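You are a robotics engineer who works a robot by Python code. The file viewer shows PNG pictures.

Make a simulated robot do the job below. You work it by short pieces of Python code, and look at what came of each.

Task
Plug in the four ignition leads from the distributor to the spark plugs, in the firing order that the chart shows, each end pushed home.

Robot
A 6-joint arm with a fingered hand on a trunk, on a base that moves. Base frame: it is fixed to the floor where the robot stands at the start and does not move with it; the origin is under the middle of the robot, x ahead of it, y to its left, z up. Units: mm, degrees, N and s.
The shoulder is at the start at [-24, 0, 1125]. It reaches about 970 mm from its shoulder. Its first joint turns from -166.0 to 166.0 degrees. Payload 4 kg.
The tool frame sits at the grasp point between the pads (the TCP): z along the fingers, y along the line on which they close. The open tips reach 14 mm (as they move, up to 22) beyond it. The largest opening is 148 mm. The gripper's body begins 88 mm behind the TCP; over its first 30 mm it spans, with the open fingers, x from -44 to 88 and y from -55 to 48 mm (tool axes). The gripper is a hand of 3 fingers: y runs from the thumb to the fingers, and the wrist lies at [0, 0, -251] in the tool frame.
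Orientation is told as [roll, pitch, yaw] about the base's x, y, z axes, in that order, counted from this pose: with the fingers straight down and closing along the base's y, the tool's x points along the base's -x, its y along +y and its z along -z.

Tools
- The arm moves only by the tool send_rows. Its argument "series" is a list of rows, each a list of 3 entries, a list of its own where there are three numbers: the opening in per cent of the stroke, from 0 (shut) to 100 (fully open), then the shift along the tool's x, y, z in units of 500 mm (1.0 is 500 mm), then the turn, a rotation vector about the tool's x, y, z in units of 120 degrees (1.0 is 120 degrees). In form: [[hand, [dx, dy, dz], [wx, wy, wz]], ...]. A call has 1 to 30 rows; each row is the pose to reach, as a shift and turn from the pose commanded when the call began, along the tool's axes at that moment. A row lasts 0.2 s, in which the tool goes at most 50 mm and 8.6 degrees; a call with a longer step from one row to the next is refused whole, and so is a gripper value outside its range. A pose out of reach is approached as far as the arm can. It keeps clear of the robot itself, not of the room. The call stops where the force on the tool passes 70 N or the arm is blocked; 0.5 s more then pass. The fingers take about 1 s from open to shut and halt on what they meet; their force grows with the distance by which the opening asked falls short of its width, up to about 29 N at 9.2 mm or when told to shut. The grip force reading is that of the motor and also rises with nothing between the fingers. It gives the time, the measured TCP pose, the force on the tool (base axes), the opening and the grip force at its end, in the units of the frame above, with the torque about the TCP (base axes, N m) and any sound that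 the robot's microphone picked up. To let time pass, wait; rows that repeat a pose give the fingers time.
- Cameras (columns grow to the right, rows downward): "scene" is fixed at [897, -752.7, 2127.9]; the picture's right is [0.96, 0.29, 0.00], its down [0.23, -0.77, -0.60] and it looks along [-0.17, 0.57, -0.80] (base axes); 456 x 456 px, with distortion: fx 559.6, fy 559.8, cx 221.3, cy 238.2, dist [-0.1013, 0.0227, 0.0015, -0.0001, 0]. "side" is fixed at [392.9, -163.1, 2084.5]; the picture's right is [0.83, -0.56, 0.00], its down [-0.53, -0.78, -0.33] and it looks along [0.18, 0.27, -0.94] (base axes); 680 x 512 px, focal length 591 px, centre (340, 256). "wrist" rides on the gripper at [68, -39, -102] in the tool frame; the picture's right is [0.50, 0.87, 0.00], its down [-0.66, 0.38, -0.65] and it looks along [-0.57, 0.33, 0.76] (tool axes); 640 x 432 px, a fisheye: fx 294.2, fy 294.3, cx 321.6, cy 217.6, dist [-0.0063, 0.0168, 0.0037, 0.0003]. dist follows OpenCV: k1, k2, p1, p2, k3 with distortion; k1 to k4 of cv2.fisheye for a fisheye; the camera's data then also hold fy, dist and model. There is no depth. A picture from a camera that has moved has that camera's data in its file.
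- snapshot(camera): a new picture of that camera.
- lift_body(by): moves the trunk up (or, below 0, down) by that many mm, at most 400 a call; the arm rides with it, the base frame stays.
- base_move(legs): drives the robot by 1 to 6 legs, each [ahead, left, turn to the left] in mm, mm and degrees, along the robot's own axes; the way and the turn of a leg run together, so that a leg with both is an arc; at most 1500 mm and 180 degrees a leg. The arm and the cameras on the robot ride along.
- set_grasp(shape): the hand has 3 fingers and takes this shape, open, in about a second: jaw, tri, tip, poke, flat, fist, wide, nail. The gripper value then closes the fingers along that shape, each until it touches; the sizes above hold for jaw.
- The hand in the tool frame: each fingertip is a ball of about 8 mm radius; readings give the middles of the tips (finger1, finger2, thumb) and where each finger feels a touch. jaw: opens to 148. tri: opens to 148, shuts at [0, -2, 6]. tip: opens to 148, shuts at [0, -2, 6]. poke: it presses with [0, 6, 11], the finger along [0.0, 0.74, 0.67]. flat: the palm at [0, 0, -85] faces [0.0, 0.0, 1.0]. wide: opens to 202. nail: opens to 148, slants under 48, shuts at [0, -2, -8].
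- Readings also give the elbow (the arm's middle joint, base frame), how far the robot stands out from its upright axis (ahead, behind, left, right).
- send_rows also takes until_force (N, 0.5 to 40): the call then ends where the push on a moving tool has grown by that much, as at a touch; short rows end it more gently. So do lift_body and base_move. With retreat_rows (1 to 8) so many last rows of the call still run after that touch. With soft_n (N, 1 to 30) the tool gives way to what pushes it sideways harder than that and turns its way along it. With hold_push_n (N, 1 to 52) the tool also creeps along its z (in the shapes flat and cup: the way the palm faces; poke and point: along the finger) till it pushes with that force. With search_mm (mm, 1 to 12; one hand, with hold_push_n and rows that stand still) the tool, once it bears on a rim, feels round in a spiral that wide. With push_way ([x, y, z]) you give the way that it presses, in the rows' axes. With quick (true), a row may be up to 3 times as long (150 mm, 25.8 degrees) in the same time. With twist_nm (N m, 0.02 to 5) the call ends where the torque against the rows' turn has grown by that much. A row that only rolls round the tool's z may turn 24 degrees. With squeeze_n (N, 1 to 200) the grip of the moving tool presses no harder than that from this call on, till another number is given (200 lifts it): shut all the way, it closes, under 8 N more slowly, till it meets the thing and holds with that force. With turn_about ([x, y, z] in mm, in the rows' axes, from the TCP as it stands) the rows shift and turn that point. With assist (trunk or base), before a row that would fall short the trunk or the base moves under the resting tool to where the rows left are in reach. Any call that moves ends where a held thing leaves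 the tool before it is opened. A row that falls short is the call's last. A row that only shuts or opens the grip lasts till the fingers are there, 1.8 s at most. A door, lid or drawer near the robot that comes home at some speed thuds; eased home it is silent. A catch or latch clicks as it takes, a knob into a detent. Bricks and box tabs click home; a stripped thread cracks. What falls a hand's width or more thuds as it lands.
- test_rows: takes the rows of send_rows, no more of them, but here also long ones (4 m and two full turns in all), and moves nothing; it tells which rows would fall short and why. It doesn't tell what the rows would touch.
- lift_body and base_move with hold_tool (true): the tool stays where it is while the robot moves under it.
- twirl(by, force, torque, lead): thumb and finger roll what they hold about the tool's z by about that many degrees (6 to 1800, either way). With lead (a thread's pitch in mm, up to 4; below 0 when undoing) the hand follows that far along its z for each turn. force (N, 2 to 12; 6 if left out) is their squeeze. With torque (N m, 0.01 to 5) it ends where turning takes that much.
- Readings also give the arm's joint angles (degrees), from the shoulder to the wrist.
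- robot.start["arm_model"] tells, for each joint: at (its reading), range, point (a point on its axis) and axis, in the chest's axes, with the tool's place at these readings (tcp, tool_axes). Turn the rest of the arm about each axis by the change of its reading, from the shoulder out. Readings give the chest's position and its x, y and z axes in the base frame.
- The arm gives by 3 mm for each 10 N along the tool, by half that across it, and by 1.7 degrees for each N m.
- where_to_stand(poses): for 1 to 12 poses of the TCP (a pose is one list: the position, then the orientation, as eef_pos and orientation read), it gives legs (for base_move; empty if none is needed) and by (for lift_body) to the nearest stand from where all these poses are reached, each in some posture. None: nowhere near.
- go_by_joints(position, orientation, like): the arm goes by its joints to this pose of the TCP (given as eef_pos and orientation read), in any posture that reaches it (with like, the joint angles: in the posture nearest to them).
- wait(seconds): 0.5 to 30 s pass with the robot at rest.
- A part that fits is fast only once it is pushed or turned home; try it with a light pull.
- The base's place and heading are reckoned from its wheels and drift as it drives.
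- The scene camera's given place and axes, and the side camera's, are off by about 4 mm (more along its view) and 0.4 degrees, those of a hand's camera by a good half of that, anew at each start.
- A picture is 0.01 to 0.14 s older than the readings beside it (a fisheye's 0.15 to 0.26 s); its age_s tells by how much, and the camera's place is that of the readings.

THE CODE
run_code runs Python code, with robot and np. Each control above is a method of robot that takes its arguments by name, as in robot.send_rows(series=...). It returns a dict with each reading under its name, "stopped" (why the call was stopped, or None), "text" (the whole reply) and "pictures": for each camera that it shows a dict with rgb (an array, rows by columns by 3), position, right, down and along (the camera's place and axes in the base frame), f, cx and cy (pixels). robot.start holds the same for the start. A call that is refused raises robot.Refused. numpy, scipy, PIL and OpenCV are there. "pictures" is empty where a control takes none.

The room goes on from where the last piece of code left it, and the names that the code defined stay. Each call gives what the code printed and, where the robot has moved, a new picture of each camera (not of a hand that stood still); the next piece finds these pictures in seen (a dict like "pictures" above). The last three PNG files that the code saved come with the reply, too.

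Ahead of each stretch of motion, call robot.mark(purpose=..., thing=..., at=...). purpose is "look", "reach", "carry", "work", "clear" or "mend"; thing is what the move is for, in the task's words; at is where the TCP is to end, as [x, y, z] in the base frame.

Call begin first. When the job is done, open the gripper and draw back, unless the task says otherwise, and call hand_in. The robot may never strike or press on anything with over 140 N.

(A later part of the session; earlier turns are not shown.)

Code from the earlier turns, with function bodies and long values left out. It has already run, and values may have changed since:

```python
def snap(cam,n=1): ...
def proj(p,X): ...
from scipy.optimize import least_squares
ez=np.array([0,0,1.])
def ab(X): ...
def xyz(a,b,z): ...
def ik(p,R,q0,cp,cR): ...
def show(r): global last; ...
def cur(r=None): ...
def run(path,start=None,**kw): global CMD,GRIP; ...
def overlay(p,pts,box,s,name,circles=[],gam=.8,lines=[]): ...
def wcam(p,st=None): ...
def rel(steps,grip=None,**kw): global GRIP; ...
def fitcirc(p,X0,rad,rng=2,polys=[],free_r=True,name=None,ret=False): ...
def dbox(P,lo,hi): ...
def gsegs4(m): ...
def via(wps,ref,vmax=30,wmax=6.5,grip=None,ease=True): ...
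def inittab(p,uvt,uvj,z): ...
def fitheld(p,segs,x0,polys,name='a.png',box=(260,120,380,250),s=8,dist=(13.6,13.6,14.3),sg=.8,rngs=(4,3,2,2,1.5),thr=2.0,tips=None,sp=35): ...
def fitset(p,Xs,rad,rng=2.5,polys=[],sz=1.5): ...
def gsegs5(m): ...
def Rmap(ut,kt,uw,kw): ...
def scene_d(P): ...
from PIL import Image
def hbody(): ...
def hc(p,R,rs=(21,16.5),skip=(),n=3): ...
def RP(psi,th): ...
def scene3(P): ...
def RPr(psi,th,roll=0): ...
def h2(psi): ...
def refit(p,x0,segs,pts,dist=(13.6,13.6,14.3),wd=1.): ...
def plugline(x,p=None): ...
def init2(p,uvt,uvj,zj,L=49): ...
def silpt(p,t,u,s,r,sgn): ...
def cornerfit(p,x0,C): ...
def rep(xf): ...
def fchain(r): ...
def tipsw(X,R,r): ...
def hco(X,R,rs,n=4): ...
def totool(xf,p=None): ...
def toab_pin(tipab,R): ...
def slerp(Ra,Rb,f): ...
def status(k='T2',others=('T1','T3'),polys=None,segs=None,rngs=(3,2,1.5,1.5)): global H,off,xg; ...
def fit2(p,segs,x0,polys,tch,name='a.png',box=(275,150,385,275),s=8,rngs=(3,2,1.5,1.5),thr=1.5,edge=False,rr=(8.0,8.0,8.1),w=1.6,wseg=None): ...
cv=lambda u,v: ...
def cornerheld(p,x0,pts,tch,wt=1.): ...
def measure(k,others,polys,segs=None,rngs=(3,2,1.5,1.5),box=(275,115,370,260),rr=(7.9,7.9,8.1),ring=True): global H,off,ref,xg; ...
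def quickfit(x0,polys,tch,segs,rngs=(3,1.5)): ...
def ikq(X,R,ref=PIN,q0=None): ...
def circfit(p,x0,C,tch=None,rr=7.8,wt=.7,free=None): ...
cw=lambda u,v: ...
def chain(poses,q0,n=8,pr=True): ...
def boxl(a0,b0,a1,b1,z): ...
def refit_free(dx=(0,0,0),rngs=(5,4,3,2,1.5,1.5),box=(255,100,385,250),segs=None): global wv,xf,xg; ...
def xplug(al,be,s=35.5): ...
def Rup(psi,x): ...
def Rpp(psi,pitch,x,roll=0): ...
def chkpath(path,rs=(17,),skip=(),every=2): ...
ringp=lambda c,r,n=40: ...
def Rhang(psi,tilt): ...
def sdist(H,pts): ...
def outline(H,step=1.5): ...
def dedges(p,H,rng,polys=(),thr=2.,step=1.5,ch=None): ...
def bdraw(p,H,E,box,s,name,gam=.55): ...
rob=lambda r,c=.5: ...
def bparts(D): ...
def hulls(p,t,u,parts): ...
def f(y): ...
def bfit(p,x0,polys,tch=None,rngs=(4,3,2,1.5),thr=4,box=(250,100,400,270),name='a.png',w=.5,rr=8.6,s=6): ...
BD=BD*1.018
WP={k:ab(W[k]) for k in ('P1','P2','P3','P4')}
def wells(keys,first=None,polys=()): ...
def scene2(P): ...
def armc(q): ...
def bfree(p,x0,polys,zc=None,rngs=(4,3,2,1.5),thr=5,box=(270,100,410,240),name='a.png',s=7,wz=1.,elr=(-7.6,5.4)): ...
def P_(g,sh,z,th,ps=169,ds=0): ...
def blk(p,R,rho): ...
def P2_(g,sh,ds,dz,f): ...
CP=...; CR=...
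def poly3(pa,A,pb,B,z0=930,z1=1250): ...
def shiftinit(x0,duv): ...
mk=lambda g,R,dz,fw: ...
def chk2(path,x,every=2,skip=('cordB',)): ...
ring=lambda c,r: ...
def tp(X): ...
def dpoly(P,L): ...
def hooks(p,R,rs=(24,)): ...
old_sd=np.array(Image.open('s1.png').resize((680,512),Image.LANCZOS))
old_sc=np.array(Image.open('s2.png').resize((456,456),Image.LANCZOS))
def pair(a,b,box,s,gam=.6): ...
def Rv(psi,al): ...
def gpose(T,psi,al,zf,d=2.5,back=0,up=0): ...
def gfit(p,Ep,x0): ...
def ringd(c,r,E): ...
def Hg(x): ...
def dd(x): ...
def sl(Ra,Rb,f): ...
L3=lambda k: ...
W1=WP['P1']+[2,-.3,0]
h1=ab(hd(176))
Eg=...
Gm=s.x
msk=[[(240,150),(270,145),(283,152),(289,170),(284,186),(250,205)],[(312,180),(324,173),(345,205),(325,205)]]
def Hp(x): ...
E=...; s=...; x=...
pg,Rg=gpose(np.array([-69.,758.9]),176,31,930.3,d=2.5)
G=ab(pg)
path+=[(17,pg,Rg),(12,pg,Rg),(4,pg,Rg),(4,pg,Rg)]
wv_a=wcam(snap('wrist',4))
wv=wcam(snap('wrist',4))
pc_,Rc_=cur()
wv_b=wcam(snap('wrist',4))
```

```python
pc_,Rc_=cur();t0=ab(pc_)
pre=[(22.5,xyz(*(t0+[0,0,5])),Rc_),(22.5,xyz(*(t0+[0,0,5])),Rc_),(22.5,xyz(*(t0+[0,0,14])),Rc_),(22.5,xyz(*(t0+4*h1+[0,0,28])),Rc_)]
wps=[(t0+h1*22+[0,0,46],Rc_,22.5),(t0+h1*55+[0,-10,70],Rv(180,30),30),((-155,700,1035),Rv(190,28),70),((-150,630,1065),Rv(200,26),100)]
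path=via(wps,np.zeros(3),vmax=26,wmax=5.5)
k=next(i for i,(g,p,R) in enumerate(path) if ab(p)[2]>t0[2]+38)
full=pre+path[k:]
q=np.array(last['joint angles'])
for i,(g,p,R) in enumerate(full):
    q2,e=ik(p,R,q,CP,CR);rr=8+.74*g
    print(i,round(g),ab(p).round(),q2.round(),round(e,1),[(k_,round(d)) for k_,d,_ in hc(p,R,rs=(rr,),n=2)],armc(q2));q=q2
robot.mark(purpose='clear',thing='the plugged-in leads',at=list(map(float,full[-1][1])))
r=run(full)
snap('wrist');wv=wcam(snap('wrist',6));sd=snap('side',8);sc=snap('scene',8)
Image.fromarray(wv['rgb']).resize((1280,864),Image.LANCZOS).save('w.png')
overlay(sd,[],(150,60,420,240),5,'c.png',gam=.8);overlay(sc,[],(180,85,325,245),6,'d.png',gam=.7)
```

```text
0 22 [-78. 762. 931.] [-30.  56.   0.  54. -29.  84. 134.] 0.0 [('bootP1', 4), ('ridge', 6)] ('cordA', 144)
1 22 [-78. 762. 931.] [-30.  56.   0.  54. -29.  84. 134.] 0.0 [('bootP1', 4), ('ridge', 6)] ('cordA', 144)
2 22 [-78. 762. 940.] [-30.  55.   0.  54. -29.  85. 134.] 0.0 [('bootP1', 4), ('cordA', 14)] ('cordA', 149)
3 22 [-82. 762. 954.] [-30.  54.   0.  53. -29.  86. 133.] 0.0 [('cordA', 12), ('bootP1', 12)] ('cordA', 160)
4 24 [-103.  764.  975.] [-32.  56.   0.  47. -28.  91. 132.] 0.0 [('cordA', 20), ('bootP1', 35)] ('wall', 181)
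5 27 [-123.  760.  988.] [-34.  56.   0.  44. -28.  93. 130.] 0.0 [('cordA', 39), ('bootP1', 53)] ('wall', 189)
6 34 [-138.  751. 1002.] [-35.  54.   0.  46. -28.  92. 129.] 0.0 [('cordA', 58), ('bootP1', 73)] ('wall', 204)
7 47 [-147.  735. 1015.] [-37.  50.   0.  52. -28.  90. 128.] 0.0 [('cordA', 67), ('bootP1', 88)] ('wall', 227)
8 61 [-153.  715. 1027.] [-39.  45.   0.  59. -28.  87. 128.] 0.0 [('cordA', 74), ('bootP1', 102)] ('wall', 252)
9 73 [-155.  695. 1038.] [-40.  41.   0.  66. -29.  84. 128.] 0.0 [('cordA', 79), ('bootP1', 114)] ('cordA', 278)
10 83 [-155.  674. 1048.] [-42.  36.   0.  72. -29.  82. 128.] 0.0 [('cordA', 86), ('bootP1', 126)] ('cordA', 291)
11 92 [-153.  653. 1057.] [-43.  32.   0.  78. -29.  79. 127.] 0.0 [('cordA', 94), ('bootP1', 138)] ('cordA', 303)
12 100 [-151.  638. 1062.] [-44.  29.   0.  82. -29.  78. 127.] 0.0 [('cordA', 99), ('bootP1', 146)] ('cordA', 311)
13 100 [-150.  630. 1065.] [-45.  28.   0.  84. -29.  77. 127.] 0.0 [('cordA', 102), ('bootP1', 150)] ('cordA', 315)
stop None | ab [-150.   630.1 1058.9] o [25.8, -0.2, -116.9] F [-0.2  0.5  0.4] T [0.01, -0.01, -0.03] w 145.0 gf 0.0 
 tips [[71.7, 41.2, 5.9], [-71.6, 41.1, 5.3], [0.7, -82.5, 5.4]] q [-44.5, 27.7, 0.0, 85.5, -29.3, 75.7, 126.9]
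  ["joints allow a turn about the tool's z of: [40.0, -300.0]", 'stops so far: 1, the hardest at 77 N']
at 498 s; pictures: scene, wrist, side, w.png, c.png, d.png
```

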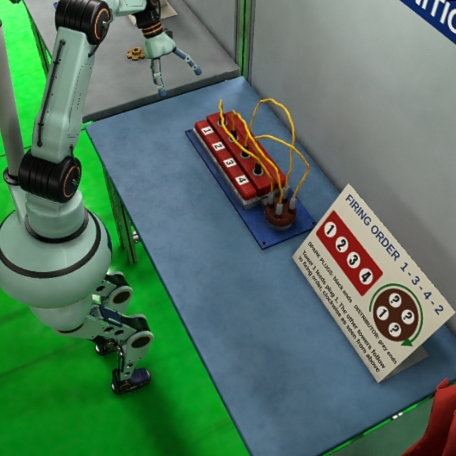

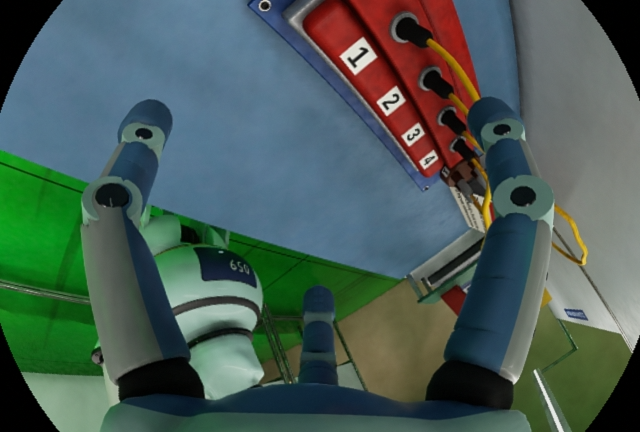

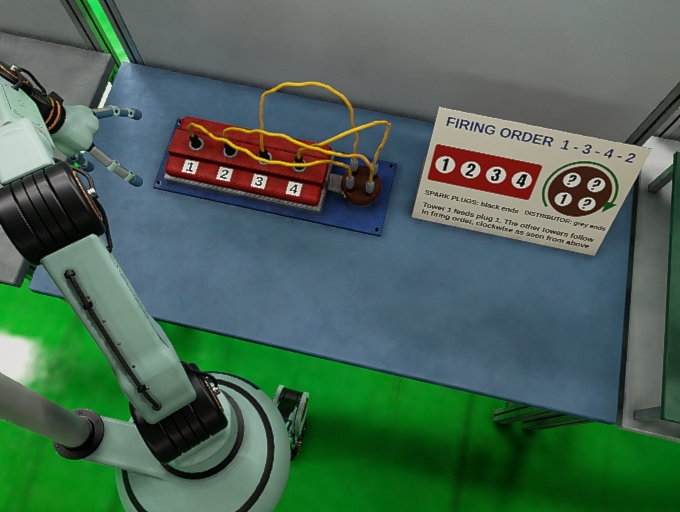

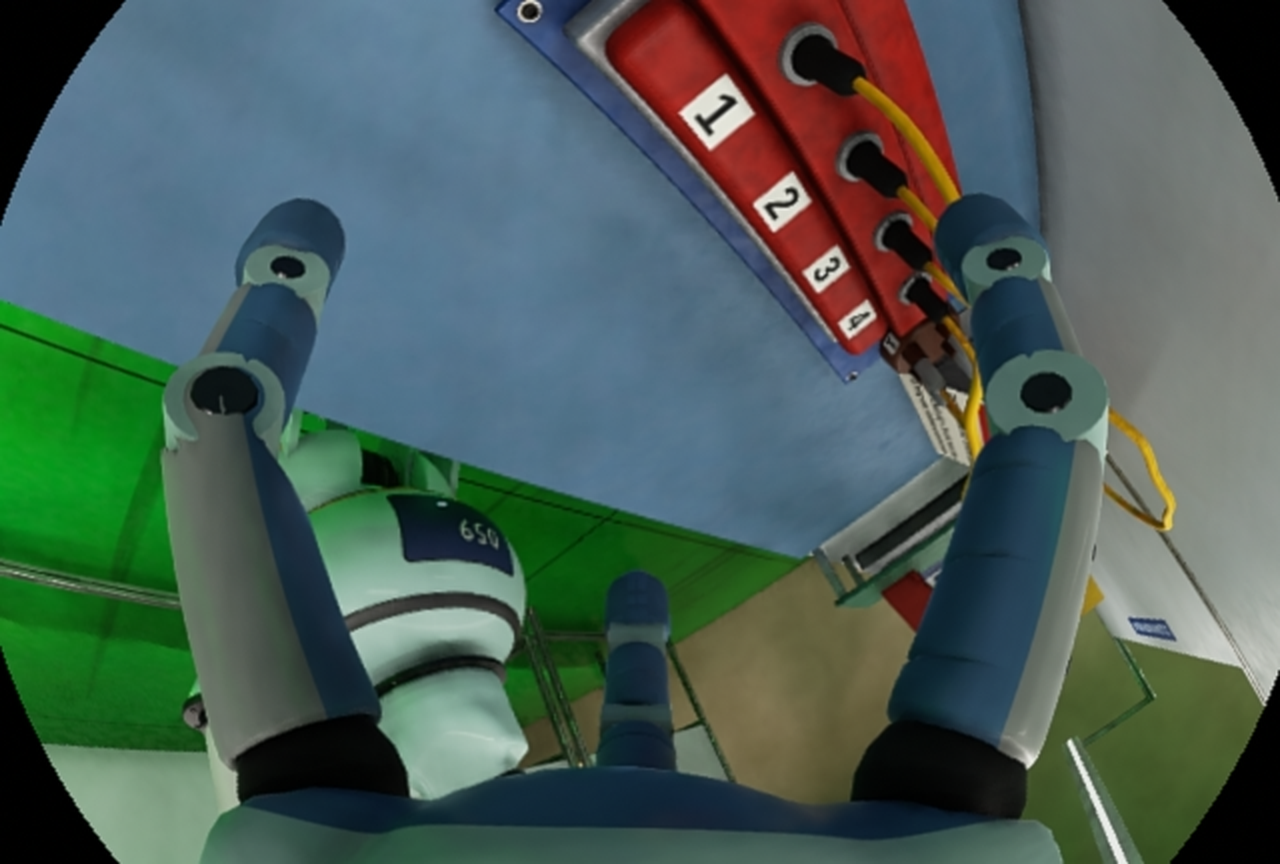

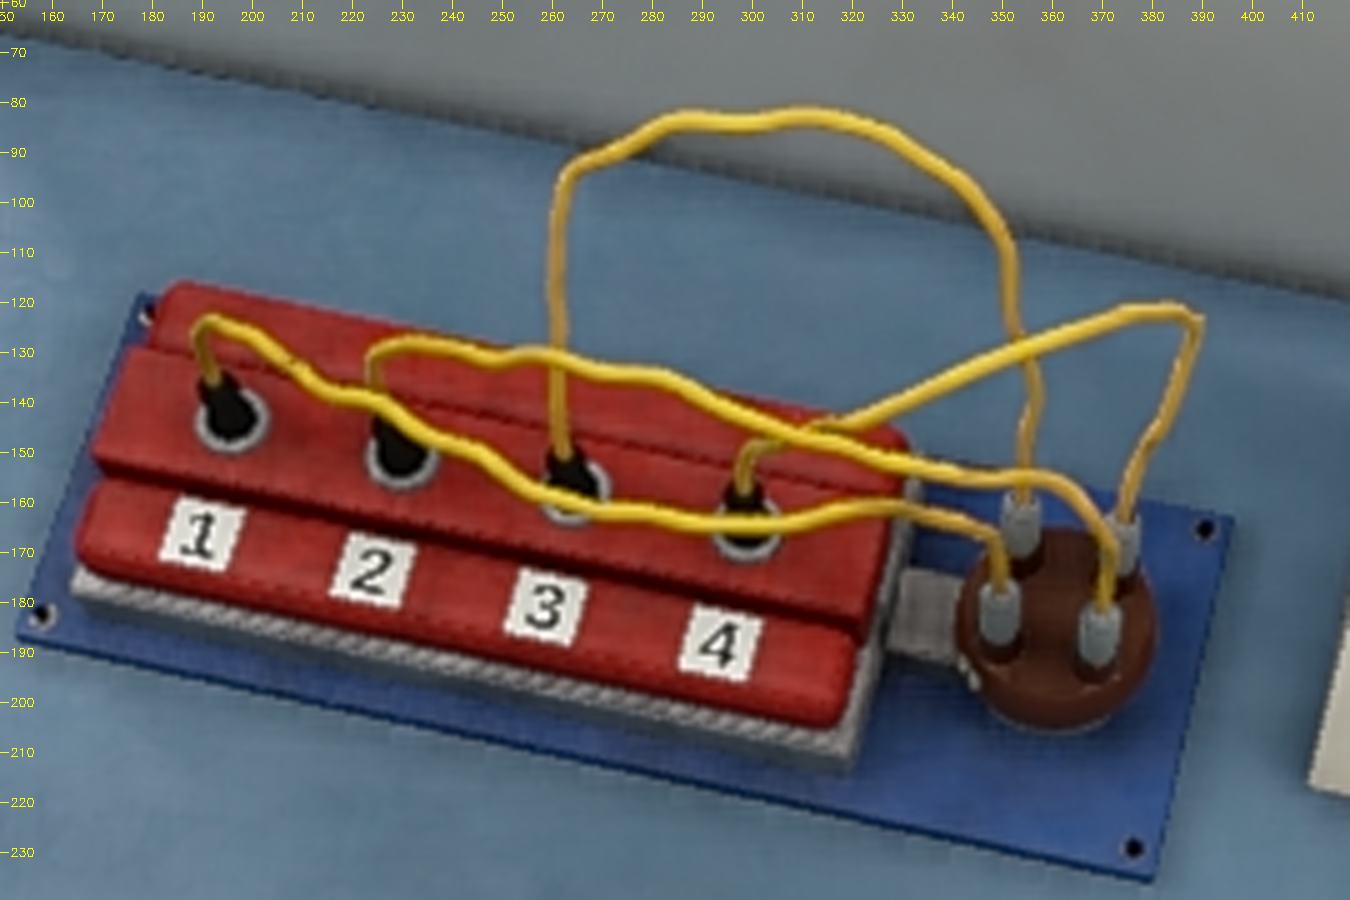

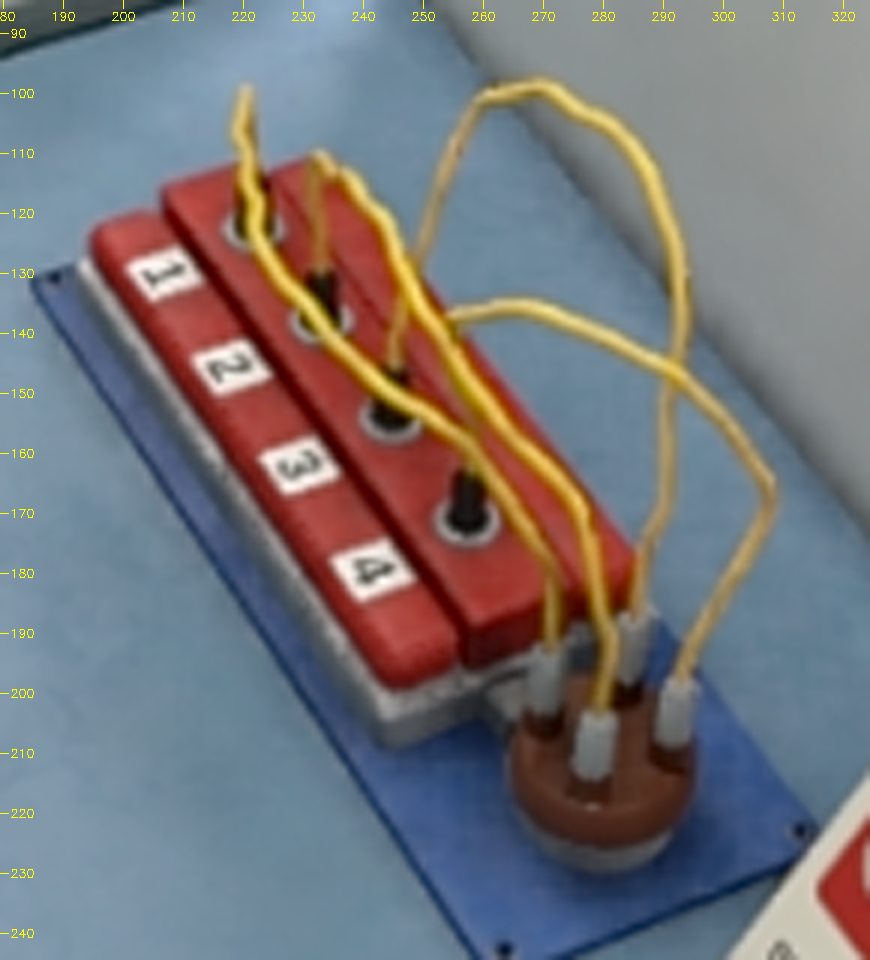

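```python
st=robot.start['pictures']['side']['rgb']
Image.fromarray(np.vstack([st[40:440],sd['rgb'][40:440]])).resize((1020,1200),Image.LANCZOS).save('a.png')
d_=np.array([0.,0,0])
Hs=sum([hulls(wv,xyz(*(WP[k]+[1.5,-1,-33])),-ez,bparts(BD)[1:]) for k in WP],[])
overlay(wv,[],(375,0,505,200),6,'b.png',gam=.5)
Image.fromarray(np.vstack([pair(old_sd,sd['rgb'],(335,155,385,200),12),pair(old_sc,sc['rgb'],(255,180,305,225),12)])).save('c.png')
for k in ('P1','P2','P3'):
    c,r_=fitcirc(wv,WP[k]+[1.5,-1,1],16.2,2.5,[],free_r=False)
    x=np.r_[c,0,0]
    for rg in (3,2,1.5):
        rear=proj(wv,xyz(c[0],c[1],c[2]+38));msk=[[(rear[0]+5*np.cos(t),rear[1]+5*np.sin(t)) for t in np.linspace(0,6.2,10)]]
        E=dedges(wv,Hp(x),rg,msk,thr=4,step=1.)
        s=least_squares(lambda x:np.r_[rob(sdist(Hp(x),E)),(x[:2]-c[:2])*4,x[3:5]*2],x);x=s.x
    print(k,c.round(1),'collar underside over grommet',round(x[2]-c[2],1),len(E))
```

```text
P1 [-71.5 760.9 903.3] collar underside over grommet 0.5 95
P2 [  9.1 761.7 903. ] collar underside over grommet -0.3 81
P3 [ 91.3 766.7 903.5] collar underside over grommet -3.2 11
at 498 s; pictures: a.png, b.png, c.png
```

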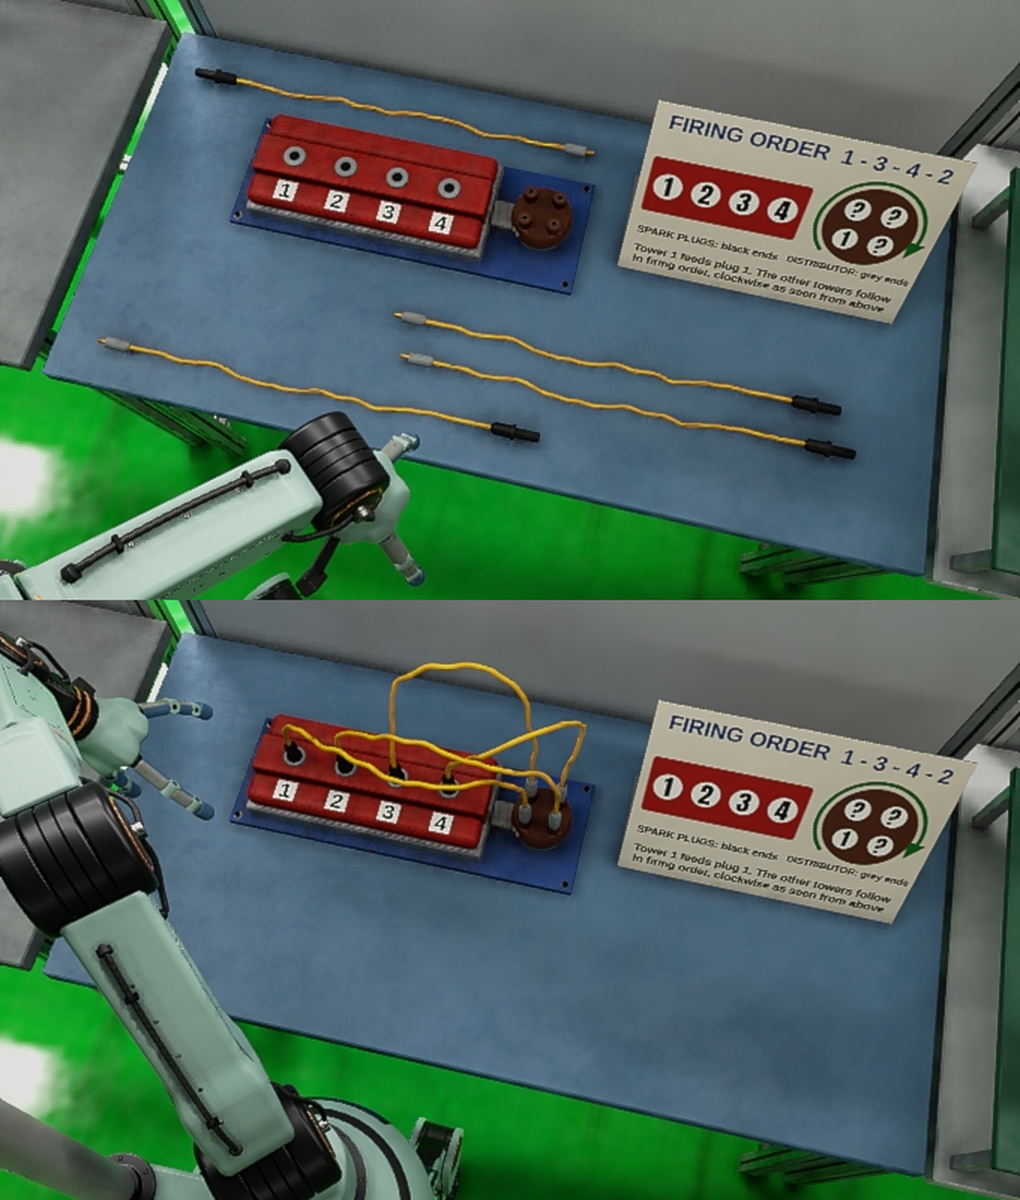

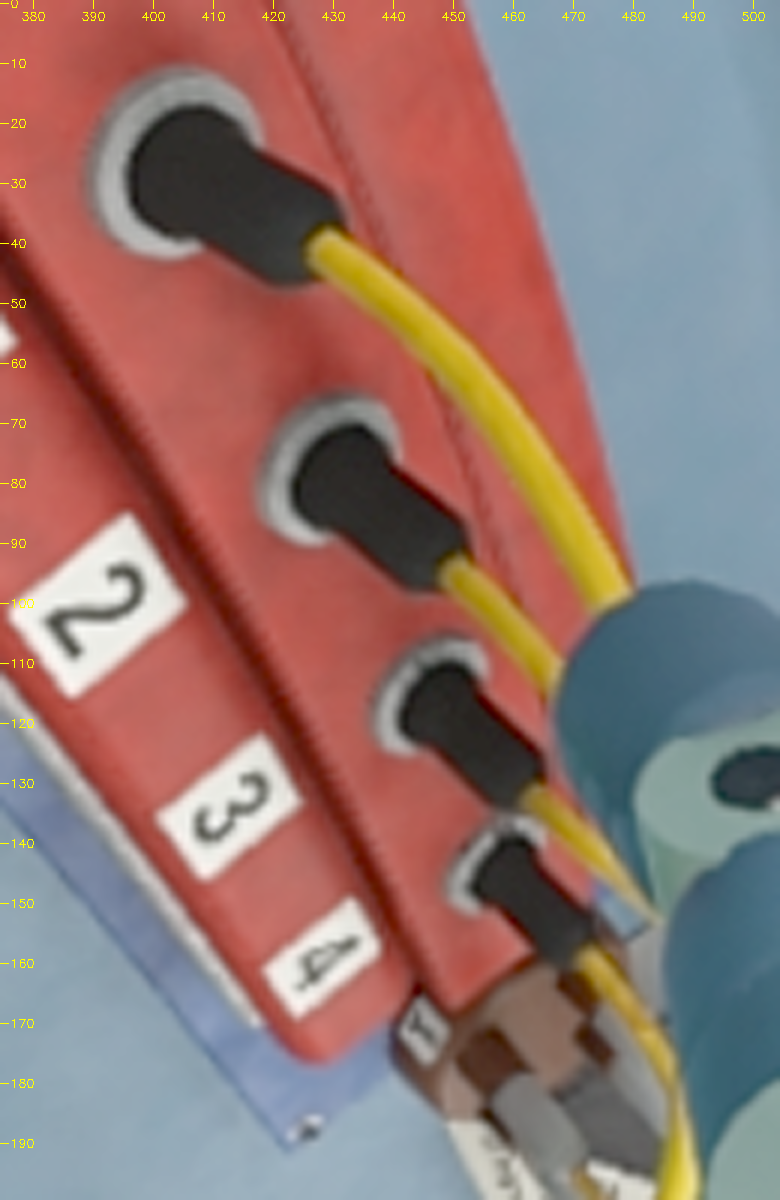

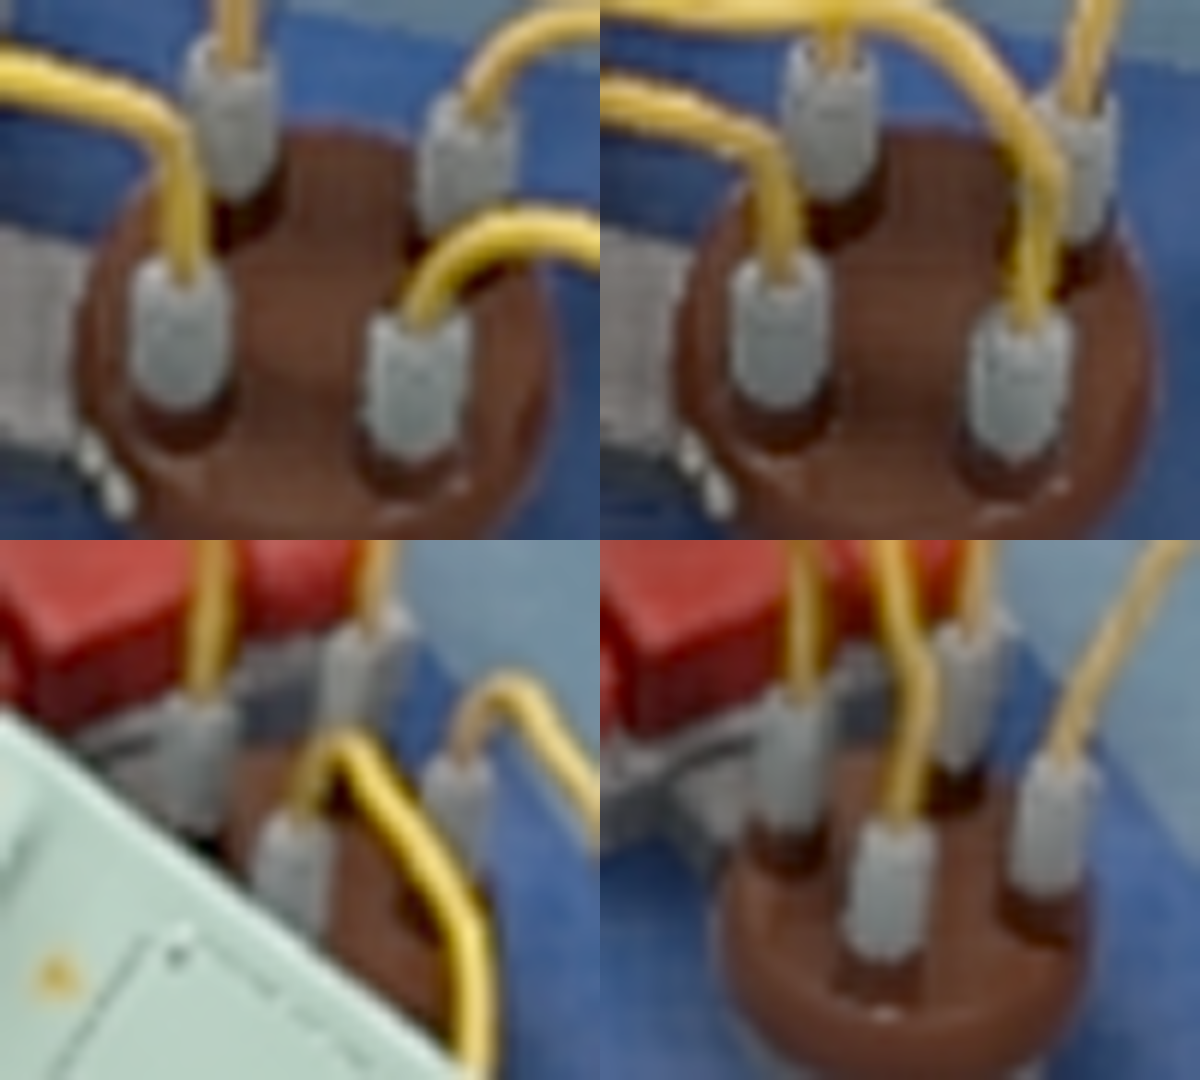

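Request:
hand_in()

```text
Handed in.
```

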